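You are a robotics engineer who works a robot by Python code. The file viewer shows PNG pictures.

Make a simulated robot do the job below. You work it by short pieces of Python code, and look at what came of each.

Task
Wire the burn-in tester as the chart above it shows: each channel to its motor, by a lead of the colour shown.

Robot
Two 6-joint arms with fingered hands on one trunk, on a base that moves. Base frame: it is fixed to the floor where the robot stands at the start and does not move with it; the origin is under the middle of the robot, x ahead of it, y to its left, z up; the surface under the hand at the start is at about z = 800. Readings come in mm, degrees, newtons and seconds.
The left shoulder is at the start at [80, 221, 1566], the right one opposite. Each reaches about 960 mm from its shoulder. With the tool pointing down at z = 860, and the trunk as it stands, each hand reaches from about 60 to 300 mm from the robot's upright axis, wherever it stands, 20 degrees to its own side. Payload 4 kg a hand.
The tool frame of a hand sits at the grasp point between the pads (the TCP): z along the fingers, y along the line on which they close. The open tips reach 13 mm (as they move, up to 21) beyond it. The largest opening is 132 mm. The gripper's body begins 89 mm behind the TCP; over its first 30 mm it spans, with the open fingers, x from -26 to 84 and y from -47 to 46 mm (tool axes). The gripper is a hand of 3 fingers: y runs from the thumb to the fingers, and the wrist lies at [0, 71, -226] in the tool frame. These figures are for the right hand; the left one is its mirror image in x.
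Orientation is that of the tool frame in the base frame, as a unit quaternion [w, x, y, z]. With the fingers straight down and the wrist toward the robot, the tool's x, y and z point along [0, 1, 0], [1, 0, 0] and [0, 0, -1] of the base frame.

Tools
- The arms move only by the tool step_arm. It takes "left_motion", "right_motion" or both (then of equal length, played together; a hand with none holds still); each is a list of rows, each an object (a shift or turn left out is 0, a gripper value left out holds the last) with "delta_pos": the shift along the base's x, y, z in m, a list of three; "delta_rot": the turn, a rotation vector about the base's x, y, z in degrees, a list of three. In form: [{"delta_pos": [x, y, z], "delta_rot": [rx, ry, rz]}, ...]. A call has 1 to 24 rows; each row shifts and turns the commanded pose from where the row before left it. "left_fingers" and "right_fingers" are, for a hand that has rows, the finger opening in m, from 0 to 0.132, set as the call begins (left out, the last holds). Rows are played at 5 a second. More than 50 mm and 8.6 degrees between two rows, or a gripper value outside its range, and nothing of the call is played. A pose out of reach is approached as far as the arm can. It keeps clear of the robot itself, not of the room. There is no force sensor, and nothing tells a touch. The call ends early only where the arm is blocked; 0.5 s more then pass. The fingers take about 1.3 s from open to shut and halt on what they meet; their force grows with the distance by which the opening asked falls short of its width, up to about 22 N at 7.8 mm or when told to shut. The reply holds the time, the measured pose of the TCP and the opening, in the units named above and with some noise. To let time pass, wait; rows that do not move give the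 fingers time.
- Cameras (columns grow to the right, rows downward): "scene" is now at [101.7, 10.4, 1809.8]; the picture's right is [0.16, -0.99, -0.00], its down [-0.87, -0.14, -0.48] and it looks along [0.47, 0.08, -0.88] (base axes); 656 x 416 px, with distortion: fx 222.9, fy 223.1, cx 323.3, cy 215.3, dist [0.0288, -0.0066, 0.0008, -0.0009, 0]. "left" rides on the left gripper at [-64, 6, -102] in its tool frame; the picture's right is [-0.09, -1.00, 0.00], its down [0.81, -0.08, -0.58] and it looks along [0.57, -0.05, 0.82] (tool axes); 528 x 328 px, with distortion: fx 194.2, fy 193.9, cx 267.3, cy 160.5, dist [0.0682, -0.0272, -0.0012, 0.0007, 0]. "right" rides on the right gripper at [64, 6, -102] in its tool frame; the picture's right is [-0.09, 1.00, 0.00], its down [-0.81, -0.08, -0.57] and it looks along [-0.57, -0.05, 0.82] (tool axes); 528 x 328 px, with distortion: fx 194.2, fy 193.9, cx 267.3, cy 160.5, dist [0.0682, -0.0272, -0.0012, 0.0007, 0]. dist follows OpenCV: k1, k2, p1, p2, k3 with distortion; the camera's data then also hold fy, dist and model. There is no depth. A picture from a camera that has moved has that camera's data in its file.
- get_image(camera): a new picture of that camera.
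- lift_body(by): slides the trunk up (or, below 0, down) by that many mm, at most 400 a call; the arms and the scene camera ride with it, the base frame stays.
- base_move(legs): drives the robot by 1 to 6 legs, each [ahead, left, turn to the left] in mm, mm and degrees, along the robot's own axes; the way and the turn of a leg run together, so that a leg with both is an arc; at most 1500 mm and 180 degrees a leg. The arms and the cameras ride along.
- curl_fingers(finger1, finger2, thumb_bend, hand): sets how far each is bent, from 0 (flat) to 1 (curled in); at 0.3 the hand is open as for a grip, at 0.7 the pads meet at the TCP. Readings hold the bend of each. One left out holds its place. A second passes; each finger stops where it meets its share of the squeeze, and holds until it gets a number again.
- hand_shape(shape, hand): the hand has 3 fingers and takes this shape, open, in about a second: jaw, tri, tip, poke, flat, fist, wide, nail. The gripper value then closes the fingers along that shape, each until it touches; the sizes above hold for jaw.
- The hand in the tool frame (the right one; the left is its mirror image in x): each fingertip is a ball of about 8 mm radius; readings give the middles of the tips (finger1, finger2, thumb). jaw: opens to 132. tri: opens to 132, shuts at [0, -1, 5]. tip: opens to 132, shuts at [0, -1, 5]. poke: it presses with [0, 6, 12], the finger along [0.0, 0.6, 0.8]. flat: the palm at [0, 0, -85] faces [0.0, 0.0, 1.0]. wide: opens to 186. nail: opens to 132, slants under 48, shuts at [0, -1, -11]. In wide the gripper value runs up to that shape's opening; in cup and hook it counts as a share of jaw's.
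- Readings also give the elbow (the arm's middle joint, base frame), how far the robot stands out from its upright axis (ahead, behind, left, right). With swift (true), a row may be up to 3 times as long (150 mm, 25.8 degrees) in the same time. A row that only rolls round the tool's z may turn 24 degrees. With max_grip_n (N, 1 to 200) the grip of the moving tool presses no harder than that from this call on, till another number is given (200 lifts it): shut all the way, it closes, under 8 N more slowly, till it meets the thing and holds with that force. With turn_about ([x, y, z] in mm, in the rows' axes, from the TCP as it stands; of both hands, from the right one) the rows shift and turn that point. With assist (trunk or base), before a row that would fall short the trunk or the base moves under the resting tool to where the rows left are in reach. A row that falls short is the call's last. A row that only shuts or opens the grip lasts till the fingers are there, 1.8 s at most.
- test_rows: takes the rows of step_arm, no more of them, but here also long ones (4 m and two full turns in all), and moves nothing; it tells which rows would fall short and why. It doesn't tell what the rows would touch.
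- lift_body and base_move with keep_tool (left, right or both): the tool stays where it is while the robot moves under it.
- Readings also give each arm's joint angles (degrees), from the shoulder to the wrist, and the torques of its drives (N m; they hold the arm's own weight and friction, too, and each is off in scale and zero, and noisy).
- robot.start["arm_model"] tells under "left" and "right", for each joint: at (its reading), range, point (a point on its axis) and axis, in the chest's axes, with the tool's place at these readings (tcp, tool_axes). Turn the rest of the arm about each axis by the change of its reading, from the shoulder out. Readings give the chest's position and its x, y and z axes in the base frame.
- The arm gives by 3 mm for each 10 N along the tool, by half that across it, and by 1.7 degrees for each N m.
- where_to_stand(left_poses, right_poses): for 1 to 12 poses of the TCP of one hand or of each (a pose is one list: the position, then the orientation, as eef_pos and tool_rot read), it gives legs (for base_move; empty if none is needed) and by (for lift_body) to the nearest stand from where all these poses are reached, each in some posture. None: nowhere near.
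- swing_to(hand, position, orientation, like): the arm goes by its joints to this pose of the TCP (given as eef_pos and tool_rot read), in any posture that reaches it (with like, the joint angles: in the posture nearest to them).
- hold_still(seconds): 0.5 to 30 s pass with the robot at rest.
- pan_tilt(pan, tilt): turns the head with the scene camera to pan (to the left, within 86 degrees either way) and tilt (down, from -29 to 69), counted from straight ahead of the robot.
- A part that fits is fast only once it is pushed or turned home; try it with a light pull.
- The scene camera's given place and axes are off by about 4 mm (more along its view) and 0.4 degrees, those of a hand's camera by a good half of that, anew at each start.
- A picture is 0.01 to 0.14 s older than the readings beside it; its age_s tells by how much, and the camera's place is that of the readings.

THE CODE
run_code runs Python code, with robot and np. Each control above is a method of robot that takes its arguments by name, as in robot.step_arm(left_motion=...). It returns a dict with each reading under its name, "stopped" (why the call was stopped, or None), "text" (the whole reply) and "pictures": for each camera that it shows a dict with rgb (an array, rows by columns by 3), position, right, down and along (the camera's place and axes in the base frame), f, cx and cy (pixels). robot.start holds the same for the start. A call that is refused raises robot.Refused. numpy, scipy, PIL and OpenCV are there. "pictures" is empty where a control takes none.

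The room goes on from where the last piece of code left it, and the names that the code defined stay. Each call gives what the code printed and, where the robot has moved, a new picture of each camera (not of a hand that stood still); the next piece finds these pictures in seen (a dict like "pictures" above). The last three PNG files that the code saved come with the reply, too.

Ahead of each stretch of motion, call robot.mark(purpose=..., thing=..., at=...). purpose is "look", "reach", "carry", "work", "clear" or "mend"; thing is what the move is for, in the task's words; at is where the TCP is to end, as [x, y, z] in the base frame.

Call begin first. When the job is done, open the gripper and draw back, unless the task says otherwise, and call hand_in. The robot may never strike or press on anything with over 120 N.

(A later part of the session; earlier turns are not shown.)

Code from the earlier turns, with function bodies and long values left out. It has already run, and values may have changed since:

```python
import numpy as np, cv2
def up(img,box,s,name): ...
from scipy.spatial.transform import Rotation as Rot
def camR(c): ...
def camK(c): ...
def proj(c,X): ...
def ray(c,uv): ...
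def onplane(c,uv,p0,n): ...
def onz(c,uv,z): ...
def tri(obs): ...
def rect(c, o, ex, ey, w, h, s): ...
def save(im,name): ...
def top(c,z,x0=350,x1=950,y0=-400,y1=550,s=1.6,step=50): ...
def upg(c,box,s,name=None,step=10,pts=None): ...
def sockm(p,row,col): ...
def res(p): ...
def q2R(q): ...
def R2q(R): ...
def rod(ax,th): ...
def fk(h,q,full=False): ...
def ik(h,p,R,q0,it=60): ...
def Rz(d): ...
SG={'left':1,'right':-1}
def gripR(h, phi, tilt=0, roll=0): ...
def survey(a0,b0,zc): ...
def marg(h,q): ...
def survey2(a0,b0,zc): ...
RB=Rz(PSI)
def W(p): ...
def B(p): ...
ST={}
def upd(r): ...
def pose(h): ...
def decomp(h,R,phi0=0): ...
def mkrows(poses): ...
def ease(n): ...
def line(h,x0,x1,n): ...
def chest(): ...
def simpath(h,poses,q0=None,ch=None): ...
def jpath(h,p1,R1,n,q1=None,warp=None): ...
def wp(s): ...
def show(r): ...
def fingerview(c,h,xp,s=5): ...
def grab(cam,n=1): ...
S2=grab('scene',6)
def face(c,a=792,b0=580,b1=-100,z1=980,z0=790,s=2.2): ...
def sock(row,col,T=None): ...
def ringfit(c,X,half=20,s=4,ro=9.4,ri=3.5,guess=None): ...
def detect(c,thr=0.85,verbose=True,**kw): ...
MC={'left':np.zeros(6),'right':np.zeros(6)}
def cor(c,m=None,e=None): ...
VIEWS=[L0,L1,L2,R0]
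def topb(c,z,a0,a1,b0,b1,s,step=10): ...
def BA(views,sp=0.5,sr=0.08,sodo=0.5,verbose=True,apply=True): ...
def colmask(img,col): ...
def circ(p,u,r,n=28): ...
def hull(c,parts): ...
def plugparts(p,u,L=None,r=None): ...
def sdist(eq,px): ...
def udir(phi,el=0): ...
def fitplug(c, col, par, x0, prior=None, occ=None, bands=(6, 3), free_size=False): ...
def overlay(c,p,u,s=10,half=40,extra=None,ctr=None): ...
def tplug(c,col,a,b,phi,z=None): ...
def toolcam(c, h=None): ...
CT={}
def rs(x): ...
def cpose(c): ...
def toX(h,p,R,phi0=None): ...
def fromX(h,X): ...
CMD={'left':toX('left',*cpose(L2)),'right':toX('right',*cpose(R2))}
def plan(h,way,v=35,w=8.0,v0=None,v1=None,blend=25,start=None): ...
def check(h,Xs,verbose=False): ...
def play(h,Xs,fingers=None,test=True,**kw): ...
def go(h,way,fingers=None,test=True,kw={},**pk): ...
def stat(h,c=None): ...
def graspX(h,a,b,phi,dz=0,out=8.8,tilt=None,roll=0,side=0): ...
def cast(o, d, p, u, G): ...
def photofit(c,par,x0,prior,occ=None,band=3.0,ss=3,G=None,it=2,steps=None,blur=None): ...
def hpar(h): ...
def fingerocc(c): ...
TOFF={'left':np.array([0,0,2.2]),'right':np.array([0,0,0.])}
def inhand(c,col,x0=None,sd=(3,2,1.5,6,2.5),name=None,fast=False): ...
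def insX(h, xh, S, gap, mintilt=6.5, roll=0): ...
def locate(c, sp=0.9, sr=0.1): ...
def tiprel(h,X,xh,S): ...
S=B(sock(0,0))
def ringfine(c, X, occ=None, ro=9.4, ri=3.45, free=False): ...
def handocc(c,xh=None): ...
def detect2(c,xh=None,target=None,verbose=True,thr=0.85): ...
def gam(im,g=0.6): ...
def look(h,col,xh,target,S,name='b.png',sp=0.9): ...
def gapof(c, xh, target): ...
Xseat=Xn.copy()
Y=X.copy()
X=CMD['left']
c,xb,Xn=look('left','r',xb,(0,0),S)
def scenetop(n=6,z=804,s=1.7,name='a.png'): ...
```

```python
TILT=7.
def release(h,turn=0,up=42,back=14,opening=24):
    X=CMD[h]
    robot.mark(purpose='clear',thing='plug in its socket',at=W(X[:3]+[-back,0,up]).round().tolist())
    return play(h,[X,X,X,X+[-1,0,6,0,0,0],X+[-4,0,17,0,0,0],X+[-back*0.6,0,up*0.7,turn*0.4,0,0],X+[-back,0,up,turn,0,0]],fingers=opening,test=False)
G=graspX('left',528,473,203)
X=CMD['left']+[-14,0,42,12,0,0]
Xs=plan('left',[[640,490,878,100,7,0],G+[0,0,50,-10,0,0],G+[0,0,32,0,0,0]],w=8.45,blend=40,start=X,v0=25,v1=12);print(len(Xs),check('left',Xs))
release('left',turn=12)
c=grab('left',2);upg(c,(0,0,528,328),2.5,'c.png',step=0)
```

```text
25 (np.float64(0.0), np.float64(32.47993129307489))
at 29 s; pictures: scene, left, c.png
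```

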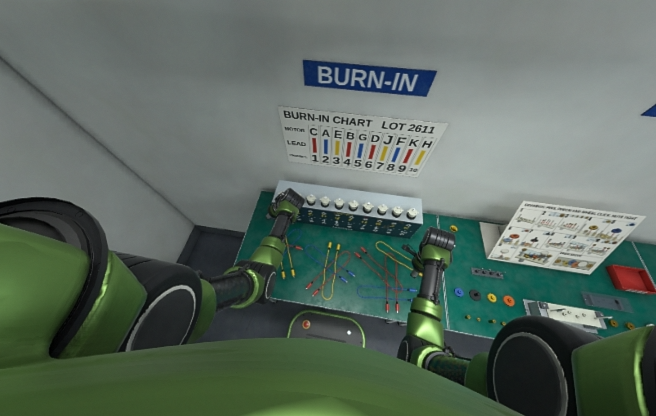

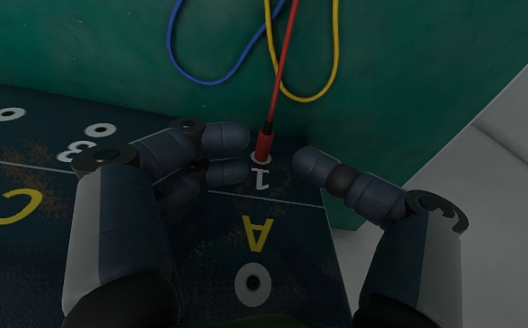

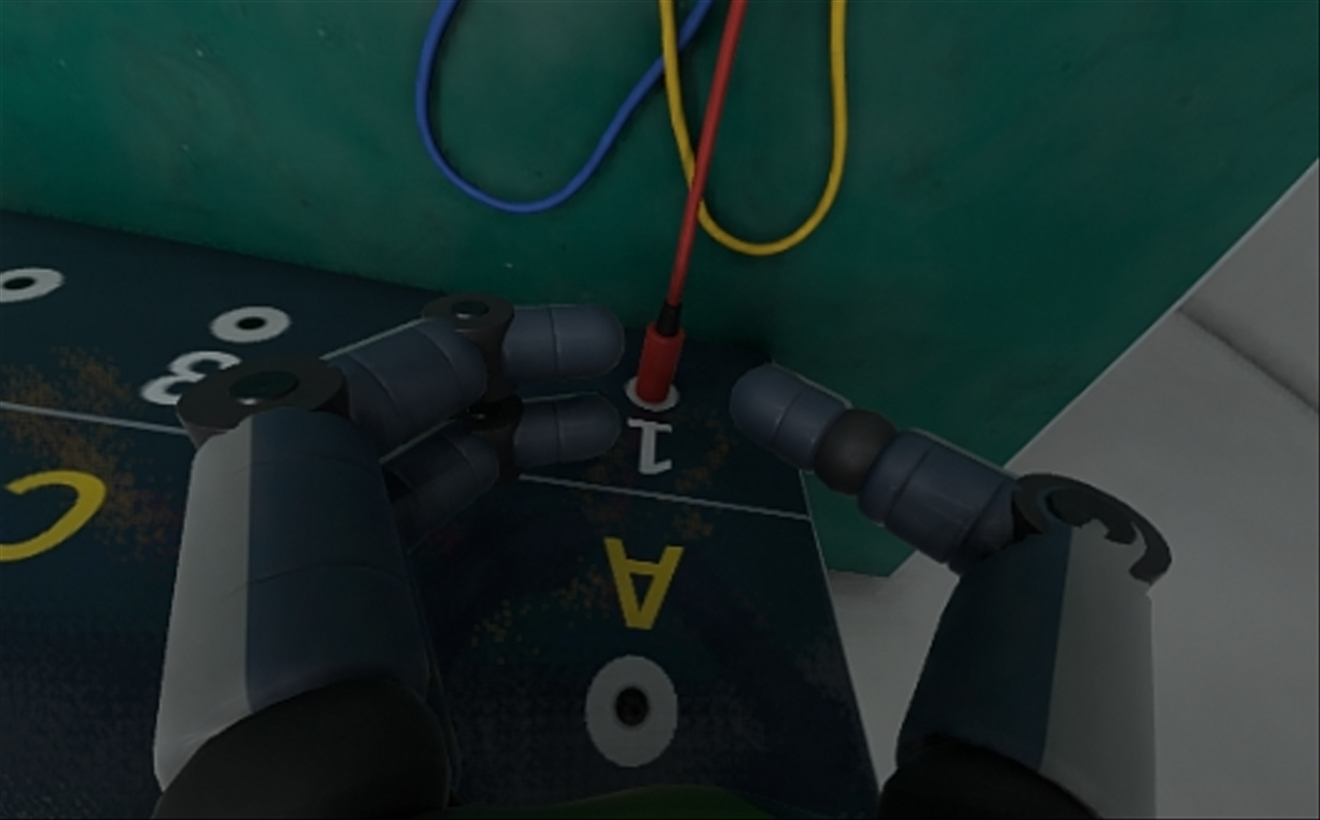

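```python
c['tips']=ST['left_fingertips'];c['det']=detect2(c);VIEWS.append(c);E=BA(VIEWS,sp=0.9,sr=0.1)
def plan(h,way,v=35,w=8.3,v0=None,v1=None,blend=25,start=None,lean=0):
    pts=[CMD[h].copy() if start is None else start]+[np.array(x,float) for x in way]
    def L(a,b): return max(np.linalg.norm((b-a)[:3]),np.linalg.norm((b-a)[3:])*2,1e-6)
    D=[pts[0]]
    def seg(a,b):
        for s in np.linspace(0,1,max(2,int(L(a,b)/1.0)+1))[1:]: D.append(a+(b-a)*s)
    for i in range(1,len(pts)-1):
        a,b,c=pts[i-1:i+2]; p=b+(a-b)*min(0.45,blend/L(a,b)); q=b+(c-b)*min(0.45,blend/L(b,c))
        seg(D[-1],p)
        for s in np.linspace(0,1,25)[1:]: D.append((1-s)**2*p+2*s*(1-s)*b+s*s*q)
    seg(D[-1],pts[-1]); D=np.array(D)
    if lean:
        arc=np.r_[0,np.cumsum([L(a,b) for a,b in zip(D[:-1],D[1:])])]
        env=np.clip(np.minimum(arc,arc[-1]-arc)/70,0,1); env=np.sin(env*np.pi/2)
        D[:,5]+=-SG[h]*lean*env*np.cos(np.clip((D[:,3]-90*SG[h])/105,-1,1)*np.pi/2)**2
    dp=np.linalg.norm(np.diff(D[:,:3],axis=0),axis=1); Rs=Rot.from_matrix(np.array([gripR(h,*x[3:]) for x in D]))
    dr=np.degrees((Rs[1:]*Rs[:-1].inv()).magnitude())
    s=np.cumsum(dp)-dp/2; S=dp.sum()
    v0=v*0.5 if v0 is None else v0; v1=v*0.35 if v1 is None else v1
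    vl=np.minimum(v,np.minimum(v0+0.45*s,v1+0.45*(S-s)))
    t=np.r_[0,np.cumsum(np.maximum(np.maximum(dp/vl,dr/w),1e-9))]
    n=max(1,int(np.ceil(t[-1]-1e-6))); tt=np.linspace(0,t[-1],n+1)
    return np.array([np.interp(tt,t,D[:,k]) for k in range(6)]).T
def aplan(h,way,want=7,**pk):
    best=None
    for lean in (0,8,14,20,26,32):
        Xs=plan(h,way,lean=lean,**pk); o=simpath(h,[fromX(h,x) for x in Xs])
        m=min(o[1:,6]) if o[:,7].max()<0.5 else -o[:,7].max()
        if best is None or m>best[0]+0.5: best=(m,lean,Xs)
        if m>=min(want,o[-1,6]-0.5,o[0,6]-0.5) and m>0: best=(m,lean,Xs);break
    print('plan rows',len(best[2])-1,'lean',best[1],'margin',round(best[0],1)); return best[2]
Xs=aplan('left',[[640,490,872,100,7,0],G+[0,0,48,-12,0,0],G+[0,0,30,0,0,0]],w=8.5,blend=40,v0=25,v1=12)
robot.mark(purpose='reach',thing='yellow lead, first plug',at=W(G[:3]).round().tolist())
play('left',Xs,fingers=21)
c=grab('left',3);c['tips']=ST['left_fingertips'];stat('left',c)
x,e,im=tplug(c,'y',528,473,203);print(x,e);save(im,'a.png')
upg(c,(0,0,528,328),2.5,'b.png',step=0)
```

```text
ring 0 3 0.99 [-0.2 -1.1] r [9.18 3.39] 0.83 1.0
 ring 1 1 0.97 [ 0.15 -0.73] r [9.25 3.5 ] 1.19 1.0
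{'a': 793.58, 'b0': 521.76, 'pit': 61.99, 'z0': 839.52, 'z1': 934.55, 'yaw': 0.11} sd [0.85 0.65 0.05 1.33 1.32 0.13]
{'left': array([-1.18,  0.25,  1.38, -0.2 , -0.09, -0.29]), 'right': array([ 0.28, -0.26, -2.13,  0.03,  0.2 ,  0.04])} sd [0.59 0.87 1.17 0.08 0.1  0.1  1.25 1.08 1.41 0.13 0.21 0.2 ]
odo [ 0.07 -0.21 -0.01] cost 6.2 122
[[-0.11  0.88  0.35 -0.02  0.   -0.03]
 [-0.13 -0.17 -0.5   0.   -0.01  0.04]
 [-0.04  0.24 -0.17 -0.01 -0.01 -0.01]]
plan rows 24 lean 20 margin 9.8
left t=34.2 cmd [534.7 476.4 829.2 203.    7.    0. ] read-cmd [-0.2 -0.2 -0.4  0.1  0.5 -0.2] cam-cmd [ 0.18 -0.81 -0.75  0.04  0.48 -0.14]
   w=21.2 tips=[[-11.9, 17.9, -10.2], [11.3, 19.0, -11.4], [-0.2, -19.0, -12.8]] bend=[0.69, 0.69, 0.48] tq=[-0.72, 2.02, -1.15, 4.05, 1.09, 0.0, -0.07]
[528.43 474.32 205.35] 0.12443829061735846
at 34 s; pictures: scene, left, a.png, b.png
```

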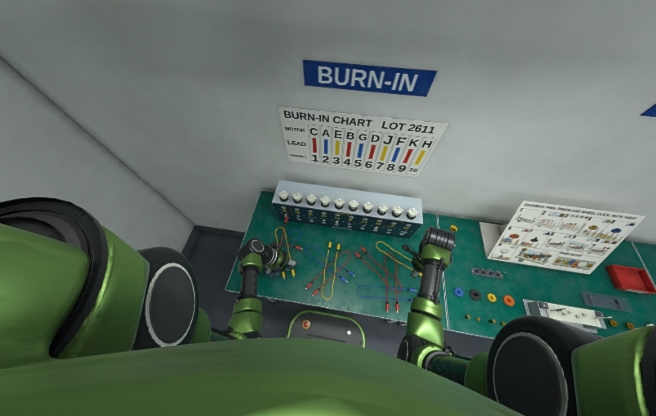

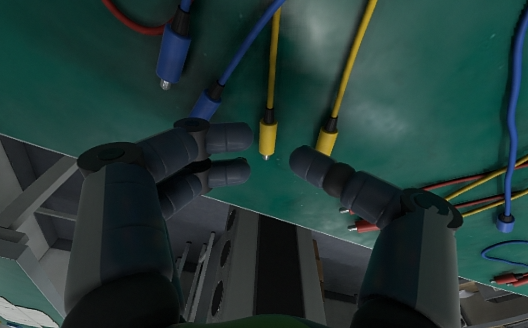

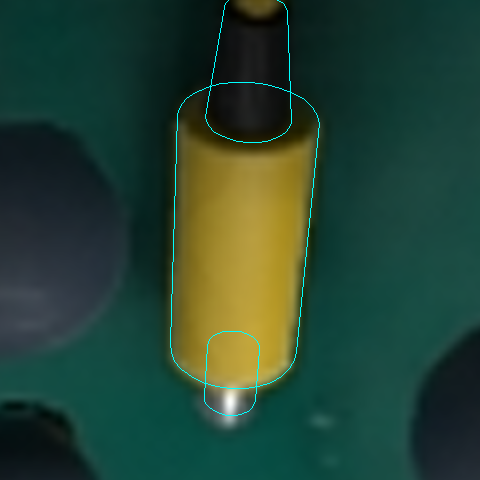

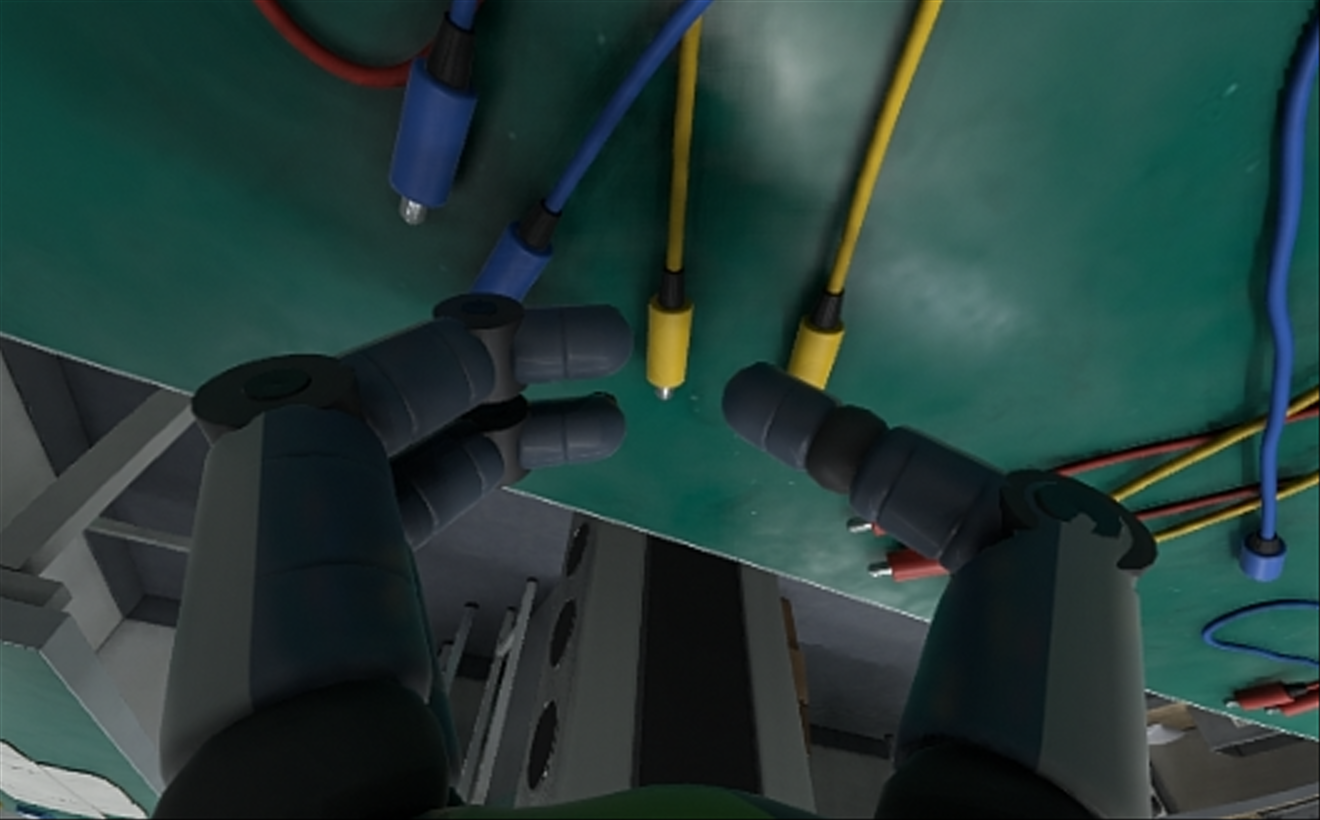

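```python
def foot(h,G,op=21):
    R=gripR(h,*G[3:]);o=(op-26)/2;out=[]
    for xs in (-12,12):
        out.append([G[:3]+R@np.array(v) for v in ([xs,21+o,-10.3],[xs,42+o,-14.5],[xs,58+o,-42])])
    out.append([G[:3]+R@np.array(v) for v in ([0,-22.5-o,-11.5],[0,-38-o,-26])])
    return np.array(out[0]),np.array(out[1]),np.array(out[2])
def footview(c,G,half=85,s=6,op=21,name='a.png',h=None):
    a0,a1,b0,b1=G[0]-half,G[0]+half,G[1]-half,G[1]+half
    im=gam(topb(cor(c),805,a0,a1,b0,b1,s,step=20),0.8)
    for f_ in foot(h or c['name'],G,op):
        for k,p in enumerate(f_[:2]): cv2.circle(im,(int((b1-p[1])*s),int((a1-p[0])*s)),int(8.3*s),(255,255,255) if k==0 else (255,160,0),1)
    if name: save(im,name)
    return im
G=graspX('left',*x);im=footview(c,G)
print(tplug(c,'b',535,520,170)[:2])
sc=scenetop(name='c.png')
```

```text
(array([527.63, 520.04, 169.02]), 0.31189446762966994)
at 34 s; pictures: a.png, c.png
```

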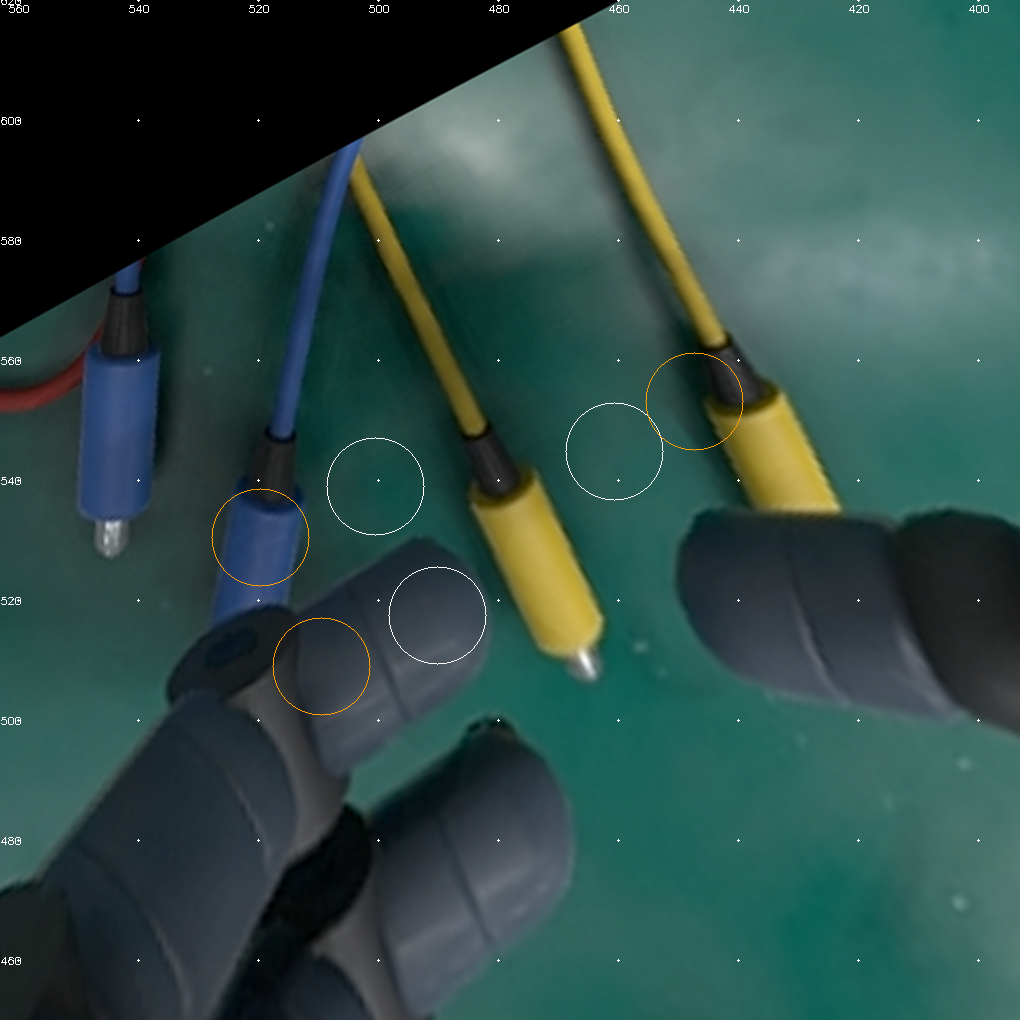

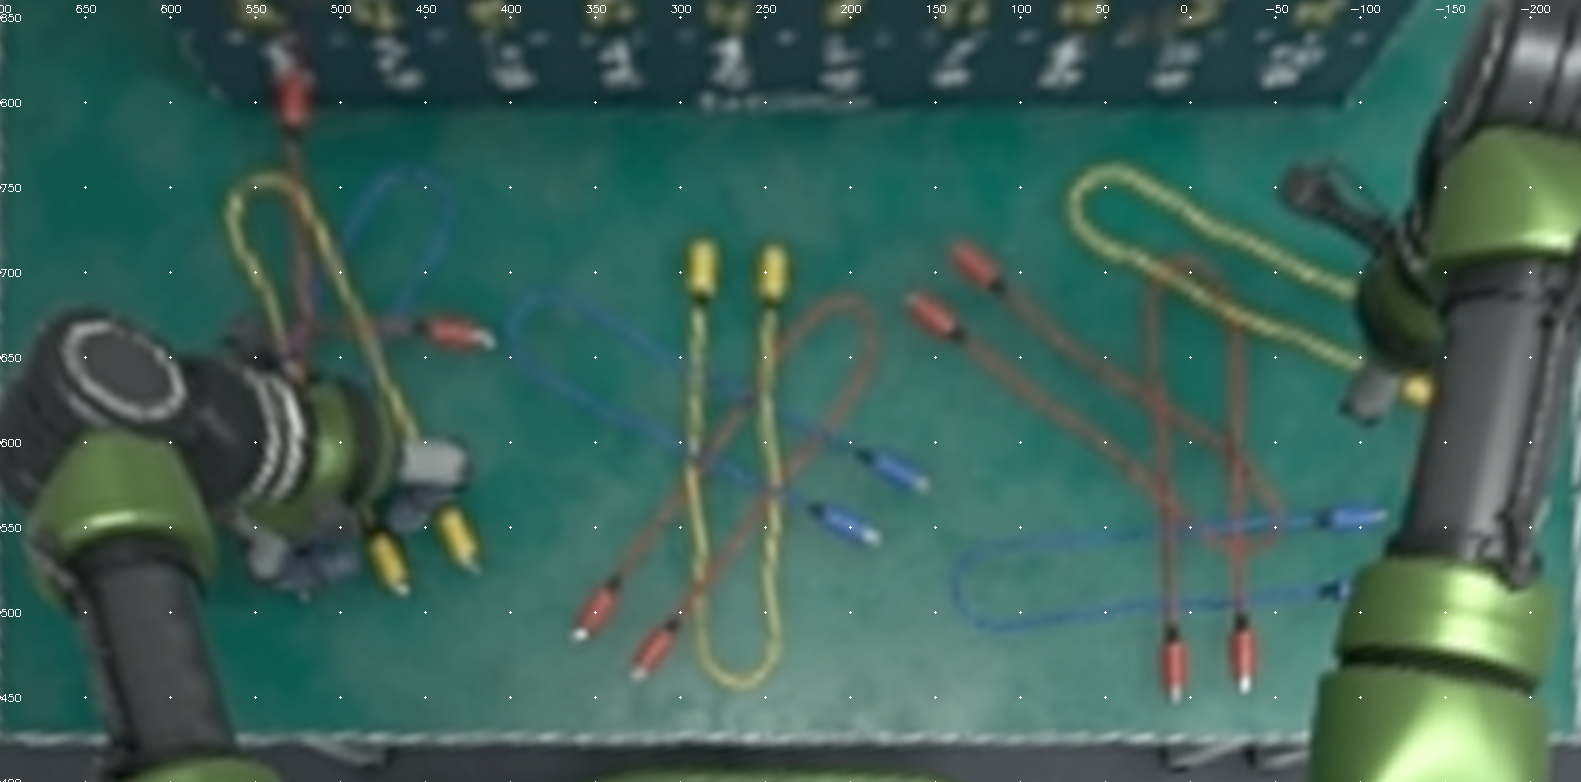

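```python
xY=x.copy()
X=CMD['left'];G=graspX('left',*xY)
play('left',[X,(X+G+[0,0,52,0,0,0])/2,G+[0,0,52,0,0,0]],test=False)
upd(robot.hand_shape(shape='jaw',hand='left'))
X=CMD['left']
play('left',[X,X,X,X,X+[0,0,-2,0,0,0],X+[0,0,-6,0,0,0],X+[0,0,-10,0,0,0]],fingers=21,test=False)
c=grab('left',3);c['tips']=ST['left_fingertips'];stat('left',c)
upg(c,(60,50,460,300),3.5,'b.png',step=20)
```

```text
left t=39.4 cmd [535.  478.  841.2 205.4   7.    0. ] read-cmd [ 0.  -1.4 -0.8 -0.3  0.2 -0. ] cam-cmd [-1.09 -1.34 -0.26 -0.31  0.18 -0.1 ]
   w=21.0 tips=[[-11.8, 17.7, 5.3], [11.8, 17.9, 4.9], [0.4, -19.8, 3.9]] bend=[0.64, 0.64, 0.63] tq=[-0.95, 1.23, 0.4, 4.61, 0.86, 0.11, -0.11]
at 39 s; pictures: scene, left, b.png
```

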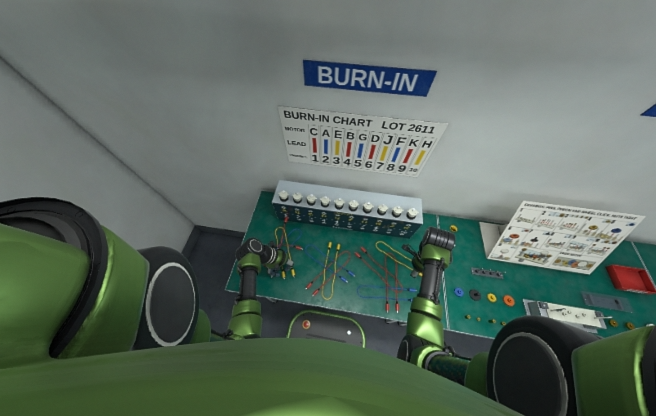

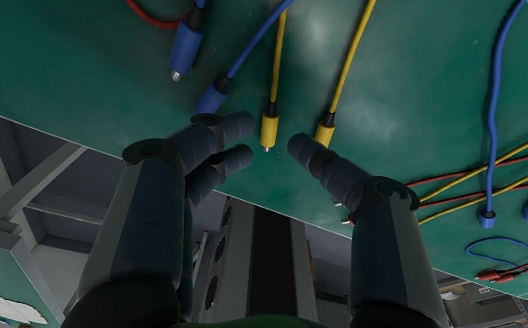

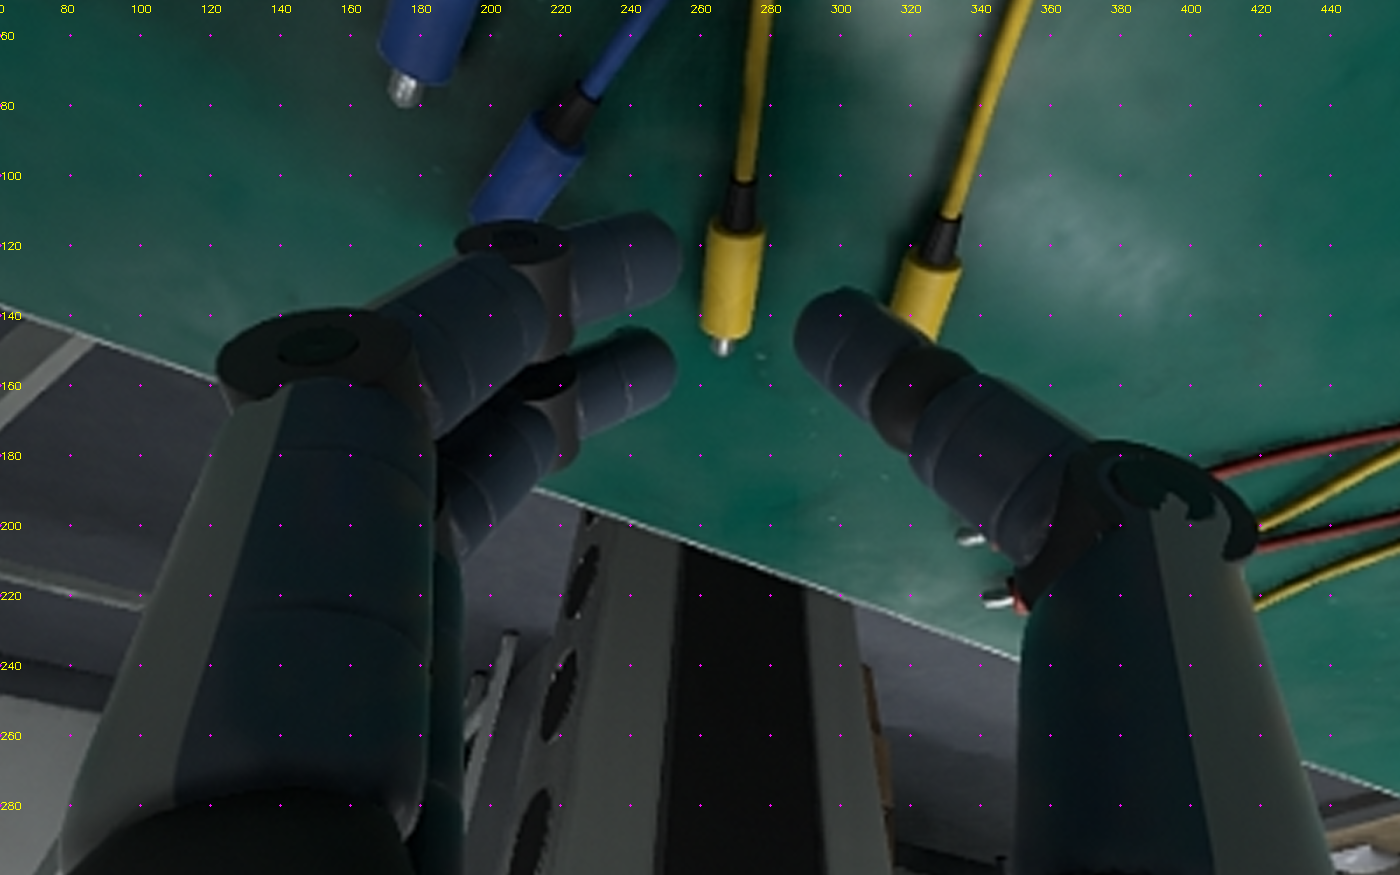

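```python
tc=toolcam(c)
print('DIP',onplane(tc,(205.5,119),[-19.6,0,0],[1,0,0]),onplane(tc,(214.5,158),[4.4,0,0],[1,0,0]))
print('PIP',onplane(tc,(150,150),[-20.5,0,0],[1,0,0]))
print('tips',onplane(tc,(241.5,123.3),[-12,0,0],[1,0,0]),onplane(tc,(242,155.5),[12,0,0],[1,0,0]),onplane(tc,(300,146),[0,0,0],[1,0,0]),'joint',onplane(tc,(323,164),[0,0,0],[1,0,0]))
x,e,im=tplug(c,'y',*xY);print(x,e)
def tphoto(c,col,g,free=False):
    g=tplug(c,col,*g)[0]; x0=np.r_[g,806.,0.]
    sd=np.array([3,3,5,5,8]) if free else np.array([3,3,5,.02,.05])
    x,s,e=photofit(cor(c),lambda x:(W([x[0],x[1],x[3]]),RB@udir(x[2],x[4])),x0,lambda x:(x-x0)/sd*2,occ=fingerocc(c),steps=[.25,.25,1,.25,1],it=1)
    return x,s,e
print(tphoto(c,'y',x),tphoto(c,'y',x,True))
```

```text
DIP [-19.6   34.99  -7.56] [ 4.4  32.02 -7.48]
PIP [-20.5   46.08 -40.4 ]
tips [-12.    18.35   7.72] [12.   17.68  8.58] [ -0.   -19.69   7.37] joint [  0.   -30.53 -10.84]
[526.16 473.21 205.54] 0.1204432379426532
(array([526.7 , 473.54, 205.26, 806.  ,   0.  ]), array([0.08, 0.06, 0.19, 0.01, 0.02]), 11.331959100981106) (array([526.17, 473.29, 205.01, 805.79,   3.49]), array([0.2 , 0.12, 0.18, 0.31, 0.43]), 8.958518867461716)
at 39 s; pictures: none, as the robot has not moved
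```

```python
ZT=799.5;TILT=6.
TIPZ={'left':7.8,'right':5.2};TOFF['left']=np.array([0,0,2.6])
def graspX(h,a,b,phi,dz=0,out=8.6,tilt=None,roll=0,side=0):
    tilt=TILT if tilt is None else tilt
    R=gripR(h,phi,tilt,roll); mid=np.array([a,b,ZT+7.7+12*np.sin(np.radians(tilt))+dz])-udir(phi)*out
    return np.r_[mid+R@np.array([0,0.6+side,-TIPZ[h]]),phi,tilt,roll]
def foot(h,G,op=21):
    R=gripR(h,*G[3:]);o=(op-21)/2;out=[];z=TIPZ[h]
    for xs in (-12,12): out.append([G[:3]+R@np.array(v) for v in ([xs,18+o,z],[xs,33+o,z-15.5])])
    out.append([G[:3]+R@np.array(v) for v in ([0,-19.7-o,z-.5],[0,-30.5-o,z-18.5])])
    return [np.array(q) for q in out]
def fingerocc(c):
    h=c['name'];tc=toolcam(c); occ=np.zeros(c['rgb'].shape[:2],np.uint8)
    for t,r in zip(np.array(c['tips']),(8.6,8.6,9.6)):
        t=t+TOFF[h]; d=t-tc['position'];d/=np.linalg.norm(d)
        e=t+(np.array([0,15,-14]) if t[1]>0 else np.array([0,-12,-18]))
        v,_=hull(tc,[circ(t,d,r),circ(e,d,r),circ(t+[0,0,3],d,r-1.5)]); cv2.fillConvexPoly(occ,np.round(v).astype(np.int32),1)
    return occ>0
def atX(c,X):
    # the same picture, with the camera put where the hand pose X says
    h=c['name'];p,R=fromX(h,X); d=dict(c); d['position']=p+R@CT[h][0]; d['right'],d['down'],d['along']=CT[h][1]@R.T; return d
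def snap(h,n=3,k=0.3):
    c=grab(h,n);c['tips']=ST[h+'_fingertips'];stat(h,c)
    Xc=toX(h,*cpose(c),CMD[h][3]);Xr=toX(h,*pose(h),CMD[h][3])
    CMD[h]=CMD[h]+np.r_[[k]*3,[0.7]*3]*(Xc*0.75+Xr*0.25-CMD[h])
    return atX(c,CMD[h])
def tphoto(c,col,g,free=False):
    g=tplug(c,col,*g)[0]; x0=np.r_[g,ZT+6,0.]
    sd=np.array([3,3,5,5,8]) if free else np.array([3,3,5,.3,4])
    x,s,e=photofit(cor(c),lambda x:(W([x[0],x[1],x[3]]),RB@udir(x[2],x[4])),x0,lambda x:(x-x0)/sd*2,occ=fingerocc(c),steps=[.25,.25,1,.25,1],it=1)
    print('on mat',x,'rms',round(e,1),'sil',g)
    return x,overlay(cor(c),W(x[[0,1,3]]),RB@udir(x[2],x[4]),s=8,half=32)
def pick(h,G,lift=(5,12,20,30),grip=5,opening=None):
    go(h,[G+[0,0,10,0,0,0],G],v=14,v0=12,v1=4,blend=8,test=True,fingers=opening)
    c0=grab(h,2);c0['tips']=ST[h+'_fingertips'];stat(h,c0)
    upd(robot.step_arm(**{h+'_motion':[{'delta_pos':[0,0,0]}],h+'_fingers':0.0},max_grip_n=grip))
    c1=grab(h,2);c1['tips']=ST[h+'_fingertips'];stat(h,c1)
    play(h,[G]+[G+[0,0,d,0,0,0] for d in lift],test=False)
    c2=grab(h,4);c2['tips']=ST[h+'_fingertips'];stat(h,c2)
    save(gam(np.hstack([upg(q,(218,105,318,215),5,step=0) for q in (c0,c1,c2)]),0.8),'b.png')
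    return c0,c1,c2
c=snap('left');x,im=tphoto(c,'y',xY)
G=graspX('left',*x[:3],dz=-0.8);print(G)
c0,c1,c2=pick('left',G)
XJ={'left':np.array([8.3,-0.6,10.8,-5,6]),'right':np.array([8.3,-0.6,8.4,-5,6])}
xh,im=inhand(c2,'y',XJ['left'],name='a.png')
```

```text
left t=39.4 cmd [535.  478.  841.2 205.4   7.    0. ] read-cmd [ 0.  -1.4 -0.8 -0.3  0.2 -0. ] cam-cmd [-1.09 -1.34 -0.26 -0.31  0.18 -0.1 ]
   w=21.0 tips=[[-11.8, 17.7, 5.3], [11.8, 17.9, 4.9], [0.4, -19.8, 3.9]] bend=[0.64, 0.64, 0.63] tq=[-0.95, 1.23, 0.4, 4.61, 0.86, 0.11, -0.11]
on mat [526.83 474.07 205.12 805.53   3.54] rms 8.9 sil [526.64 473.89 205.68]
[535.1  478.61 815.41 205.12   6.     0.  ]
left t=40.7 cmd [535.1 478.6 815.4 205.1   6.    0. ] read-cmd [-0.  -0.3 -0.   0.1  0.2  0.1] cam-cmd [-1.24 -0.9   0.98 -0.02  0.18  0.13]
   w=21.3 tips=[[-11.8, 17.7, 5.3], [11.8, 17.9, 4.9], [0.4, -19.8, 3.9]] bend=[0.64, 0.64, 0.63] tq=[-1.37, 0.74, -0.66, 2.61, 0.78, 0.33, -0.23]
left t=42.2 cmd [535.1 478.6 815.4 205.1   6.    0. ] read-cmd [ 0.4  0.   0.1  0.1  0.1 -0.1] cam-cmd [-0.95 -0.61  1.02  0.02  0.07 -0.  ]
   w=4.6 tips=[[-11.9, 10.2, 4.9], [12.1, 10.5, 5.9], [0.2, -11.5, 3.4]] bend=[0.69, 0.69, 0.68] tq=[-1.1, 1.01, -0.07, 3.06, 0.77, 0.2, -0.02]
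left t=43.6 cmd [535.1 478.6 845.4 205.1   6.    0. ] read-cmd [-1.3  0.8 -1.8  0.2  0.1 -0.1] cam-cmd [-0.17  0.27 -0.78  0.03  0.01 -0.09]
   w=0.0 tips=[[-12.3, 5.4, 5.1], [11.9, 5.2, 4.3], [0.0, -4.8, 3.9]] bend=[0.71, 0.71, 0.7] tq=[-1.45, 1.83, 0.51, 4.46, 0.85, -0.12, -0.01]
inhand [ 8.1  -3.97 10.68  2.33  6.23] sd [0.82 0.57 0.72 1.18 1.21] rms 16.9 sil [ 6.87 -0.44 10.81 18.05  6.01]
at 45 s; pictures: scene, left, b.png, a.png
```

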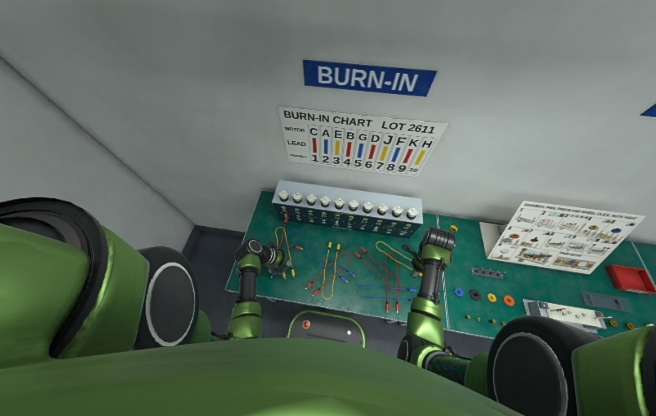

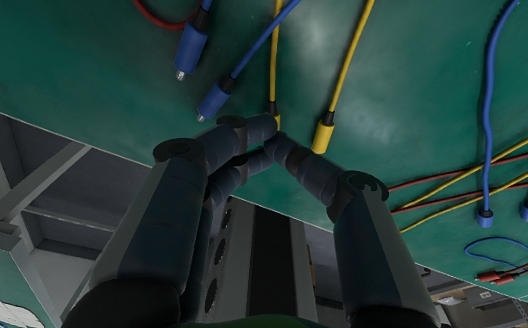

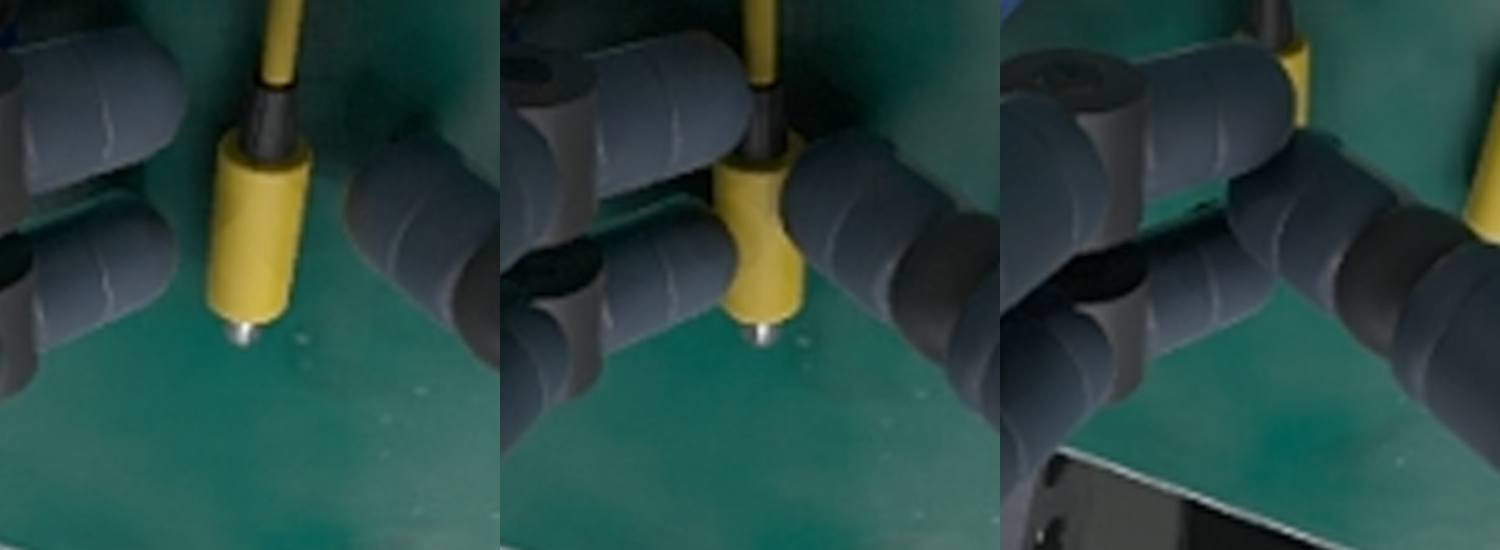

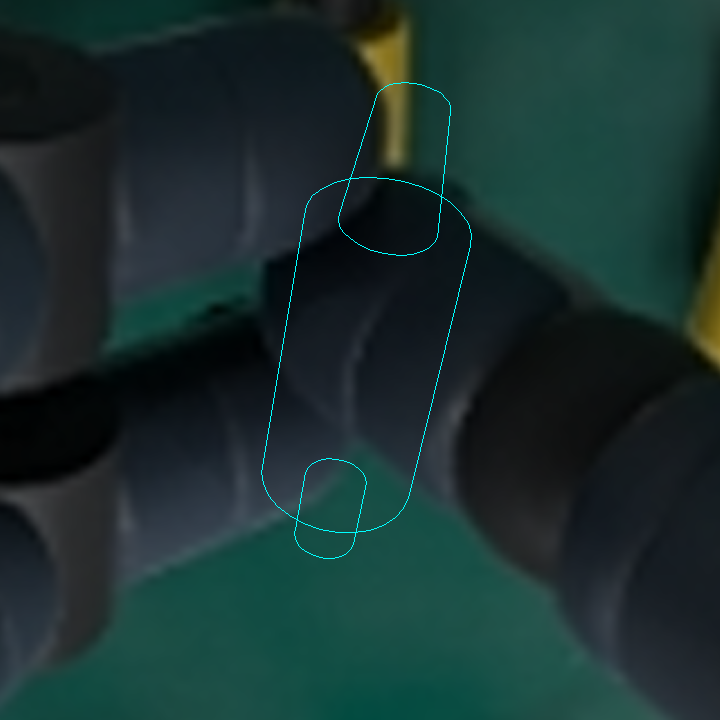

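```python
TILT=6.5
TIPZ={'left':-8.1,'right':-10.6};TOFF['left']=np.array([0,0,2.3])
def foot(h,G,op=21):
    R=gripR(h,*G[3:]);o=(op-26)/2;out=[];z=TIPZ[h]
    for xs in (-12,12): out.append([G[:3]+R@np.array(v) for v in ([xs,20.5+o,z],[xs,42+o,z-5])])
    out.append([G[:3]+R@np.array(v) for v in ([0,-22.5-o,z-.5],[0,-38-o,z-15])])
    return [np.array(q) for q in out]
def fingerocc(c):
    h=c['name'];tc=toolcam(c); occ=np.zeros(c['rgb'].shape[:2],np.uint8)
    for t,r in zip(np.array(c['tips']),(8.6,8.6,9.6)):
        t=t+TOFF[h]; d=t-tc['position'];d/=np.linalg.norm(d)
        e=t+np.array([0,np.sign(t[1])*15,-3 if t[1]>0 else -13])
        v,_=hull(tc,[circ(t,d,r),circ(e,d,r),circ(t+[0,0,3],d,r-1.5)]); cv2.fillConvexPoly(occ,np.round(v).astype(np.int32),1)
    return occ>0
XJ={'left':np.array([8.1,-0.6,-5.2,-5,6]),'right':np.array([8.1,-0.6,-7.6,-5,6])}
G=graspX('left',526.8,474,205);fw=np.r_[udir(205),0,0,0]
robot.mark(purpose='mend',thing='yellow lead, first plug',at=W(G[:3]).round().tolist())
upd(robot.hand_shape(shape='nail',hand='left'))
X=CMD['left'];Y=G+fw*22+[0,0,24,0,0,0]
play('left',[X+(Y-X)*s for s in (0,0.02,0.08,0.2,0.4,0.65,0.87,1)],fingers=21,test=False,max_grip_n=200)
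c=snap('left');x,im=tphoto(c,'y',(526.8,474,208))
G=graspX('left',*x[:3],dz=-0.8);fw=np.r_[udir(x[2]),0,0,0]
save(np.hstack([footview(c,G,half=60,name=None),footview(c,G+fw*24,half=60,name=None)]),'a.png')
```

```text
left t=49.8 cmd [513.6 468.5 824.5 205.    6.5   0. ] read-cmd [-1.1  0.6 -0.9  0.3  0.1 -0.2] cam-cmd [-0.95  0.44 -0.47  0.23  0.13 -0.21]
   w=21.7 tips=[[-11.9, 19.2, -11.0], [11.8, 19.2, -10.5], [0.0, -20.3, -12.1]] bend=[0.69, 0.69, 0.48] tq=[-1.19, 1.48, -0.29, 3.73, 0.9, 0.06, -0.17]
on mat [527.71 472.69 210.9  805.49   4.05] rms 8.9 sil [527.8  472.69 211.05]
at 50 s; pictures: scene, left, a.png
```

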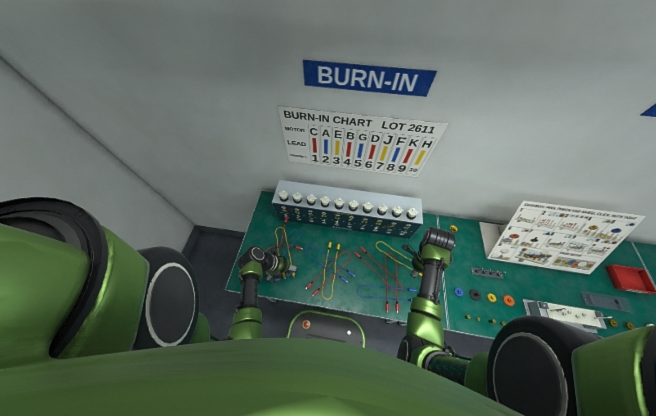

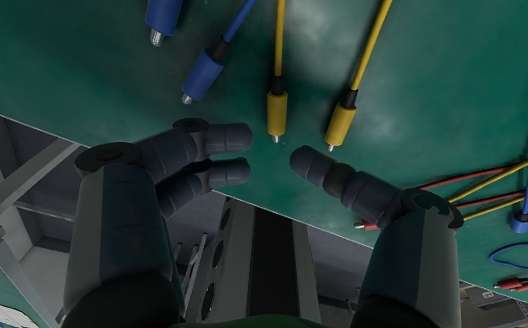

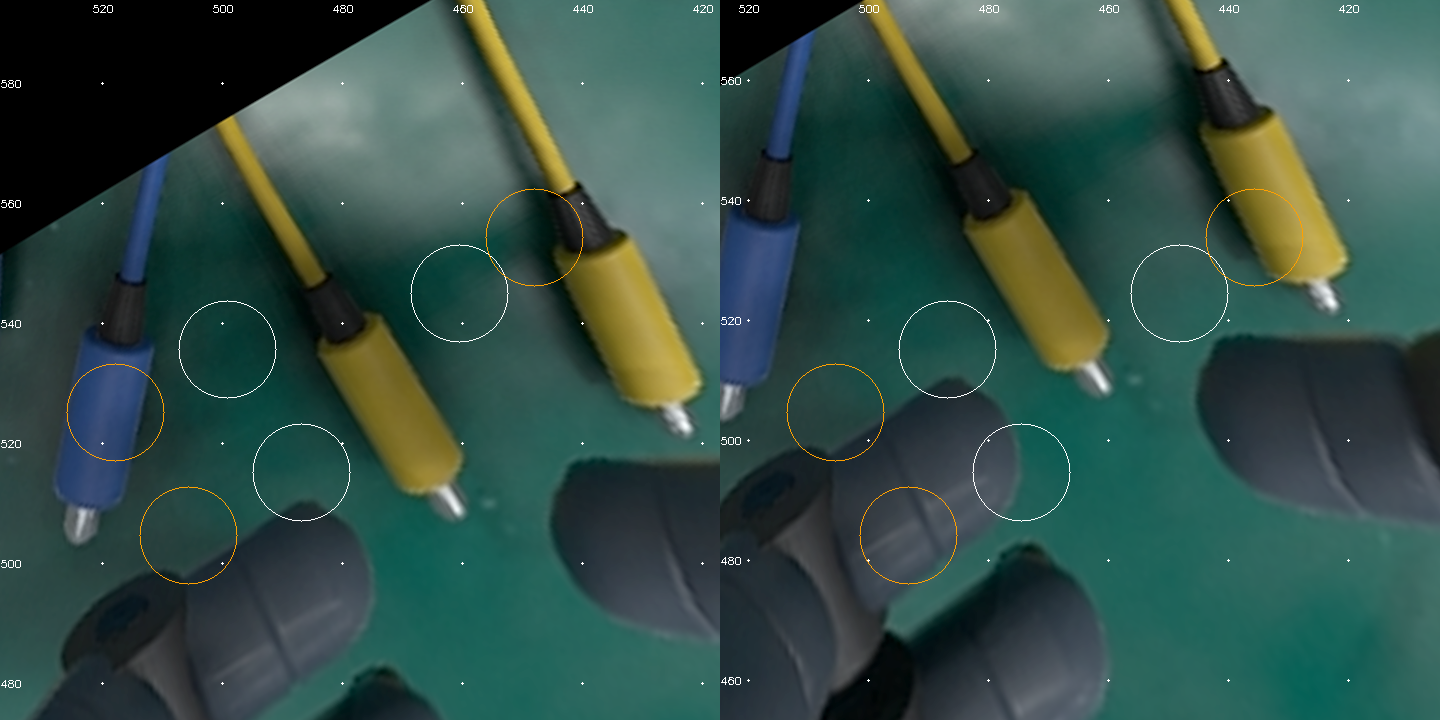

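```python
up_=np.array([0,0,1.,0,0,0])
play('left',[CMD['left'],G+fw*22+up_*15,G+fw*22+up_*7,G+fw*20+up_*2.5,G+fw*14+up_*2,G+fw*8+up_*2,G+fw*3+up_*2,G-fw*0.5+up_*2,G+up_*0],test=False)
c0=grab('left',2);c0['tips']=ST['left_fingertips'];stat('left',c0)
xh0,im=inhand(c0,'y',XJ['left']*[1,1,1,0,1])
save(gam(upg(c0,(150,70,380,230),6,step=0),0.8),'b.png')
```

```text
left t=51.9 cmd [534.  477.1 799.7 210.9   6.5   0. ] read-cmd [-0.3  0.5 -0.4 -0.1 -0.   0.2] cam-cmd [-1.17  0.01  0.47  0.09  0.04  0.27]
   w=21.3 tips=[[-11.9, 19.2, -11.0], [11.8, 19.2, -10.5], [0.0, -20.3, -12.1]] bend=[0.69, 0.69, 0.48] tq=[-0.12, 2.27, -0.33, 4.17, 0.86, -0.04, -0.11]
inhand [ 8.54 -0.41 -4.64  0.42  3.71] sd [0.16 0.04 0.19 0.14 0.25] rms 9.1 sil [ 8.64 -0.37 -5.11 -0.73  8.59]
at 52 s; pictures: scene, left, b.png
```

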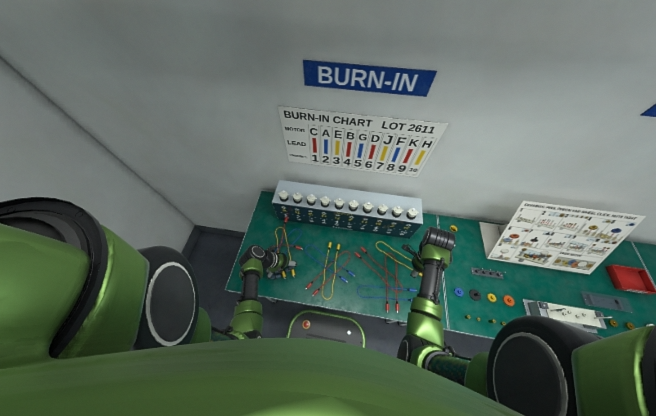

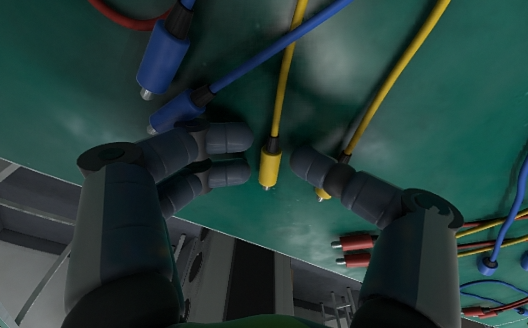

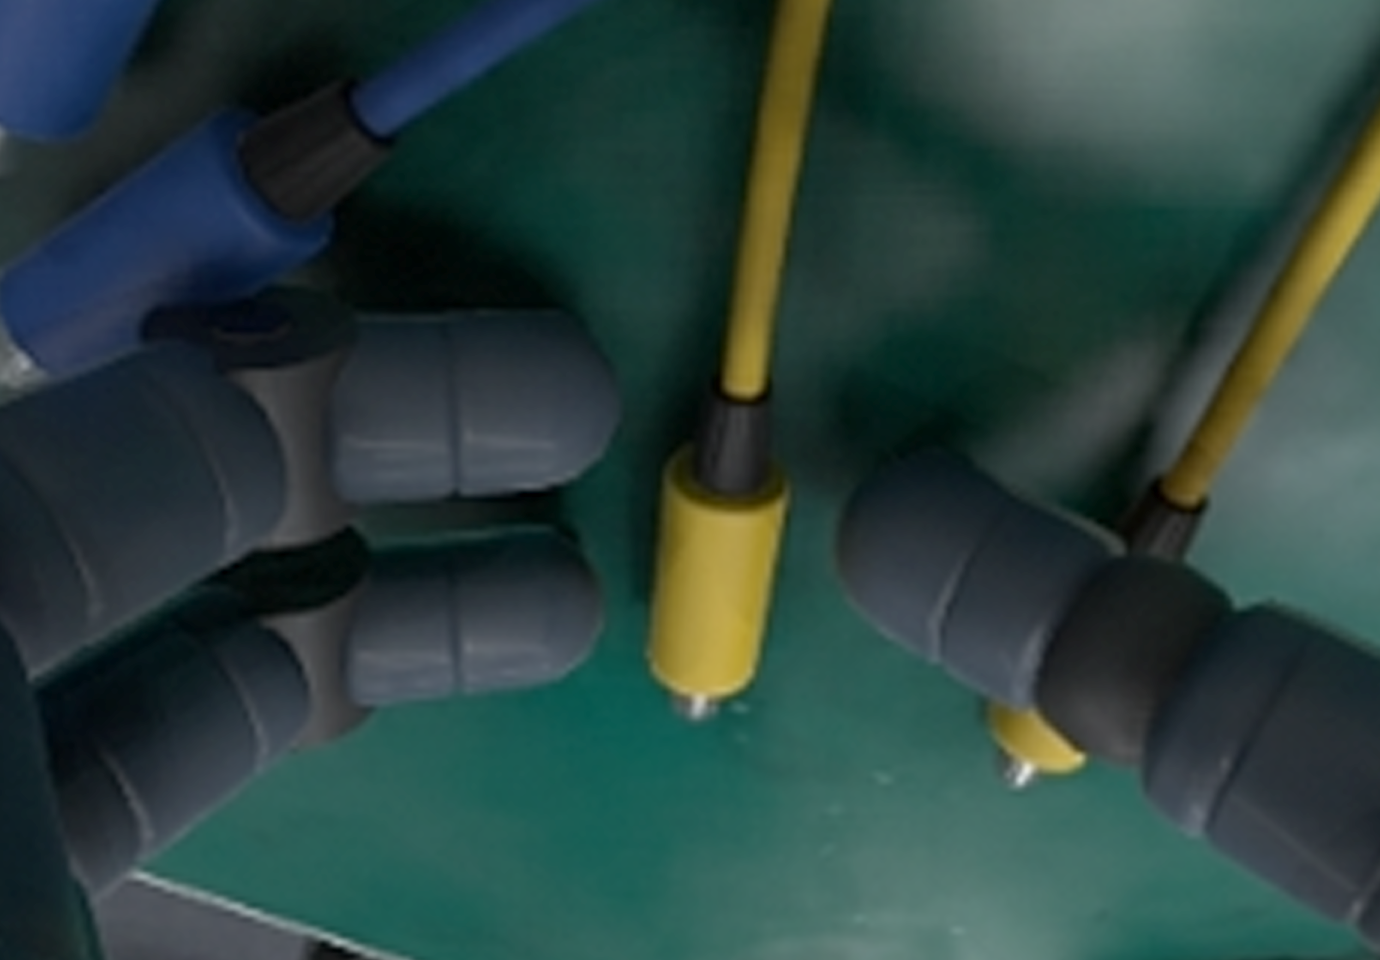

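```python
def shut_lift(h,col,press=1.7,lift=(5,12,20,30),grip=5):
    G=CMD[h]-up_*press
    if press: play(h,[CMD[h],G],test=False)
    c0=grab(h,2);c0['tips']=ST[h+'_fingertips'];stat(h,c0)
    upd(robot.step_arm(**{h+'_motion':[{'delta_pos':[0,0,0]}],h+'_fingers':0.0},max_grip_n=grip))
    c1=grab(h,2);c1['tips']=ST[h+'_fingertips'];stat(h,c1)
    play(h,[G]+[G+up_*d for d in lift],test=False)
    c2=grab(h,4);c2['tips']=ST[h+'_fingertips'];stat(h,c2)
    save(gam(np.hstack([upg(q,(218,110,318,220),5,step=0) for q in (c0,c1,c2)]),0.8),'b.png')
    xh,im=inhand(c2,col,XJ[h],name='a.png')
    return xh,(c0,c1,c2)
xh,cs=shut_lift('left','y')
```

```text
left t=52.7 cmd [534.  477.1 798.  210.9   6.5   0. ] read-cmd [ 0.9  0.7  1.1  0.1 -0.1  0.2] cam-cmd [-0.98 -0.01  1.85  0.1  -0.06  0.29]
   w=21.8 tips=[[-12.3, 18.3, -10.2], [11.8, 19.2, -10.5], [0.2, -19.0, -12.9]] bend=[0.7, 0.69, 0.48] tq=[-1.67, 2.05, -0.6, 2.99, 0.56, 0.21, -0.08]
left t=53.6 cmd [534.  477.1 798.  210.9   6.5   0. ] read-cmd [-0.  -0.   0.5 -0.1 -0.1  0.2] cam-cmd [-0.53 -0.44  1.87  0.06 -0.04  0.35]
   w=6.2 tips=[[-11.7, 11.4, -11.4], [12.3, 11.0, -10.9], [0.4, -11.8, -11.5]] bend=[0.73, 0.73, 0.55] tq=[-0.91, -0.38, -0.98, 3.59, 0.26, 0.07, -0.04]
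left t=55.0 cmd [534.  477.1 828.  210.9   6.5   0. ] read-cmd [ 0.1  0.4 -0.8  0.1 -0.   0.2] cam-cmd [ 0.3   0.21 -0.15  0.08  0.04  0.11]
   w=5.3 tips=[[-11.8, 9.5, -11.6], [11.6, 8.3, -12.1], [-0.6, -9.2, -14.1]] bend=[0.74, 0.75, 0.57] tq=[-1.19, 1.11, -0.21, 4.73, 0.76, 0.03, 0.02]
inhand [ 2.82 -2.81 -4.8  18.46  7.52] sd [0.34 0.14 0.45 0.59 0.95] rms 18.7 sil [ 3.76 -1.09 -5.12 26.95  6.03]
at 55 s; pictures: scene, left, b.png, a.png
```

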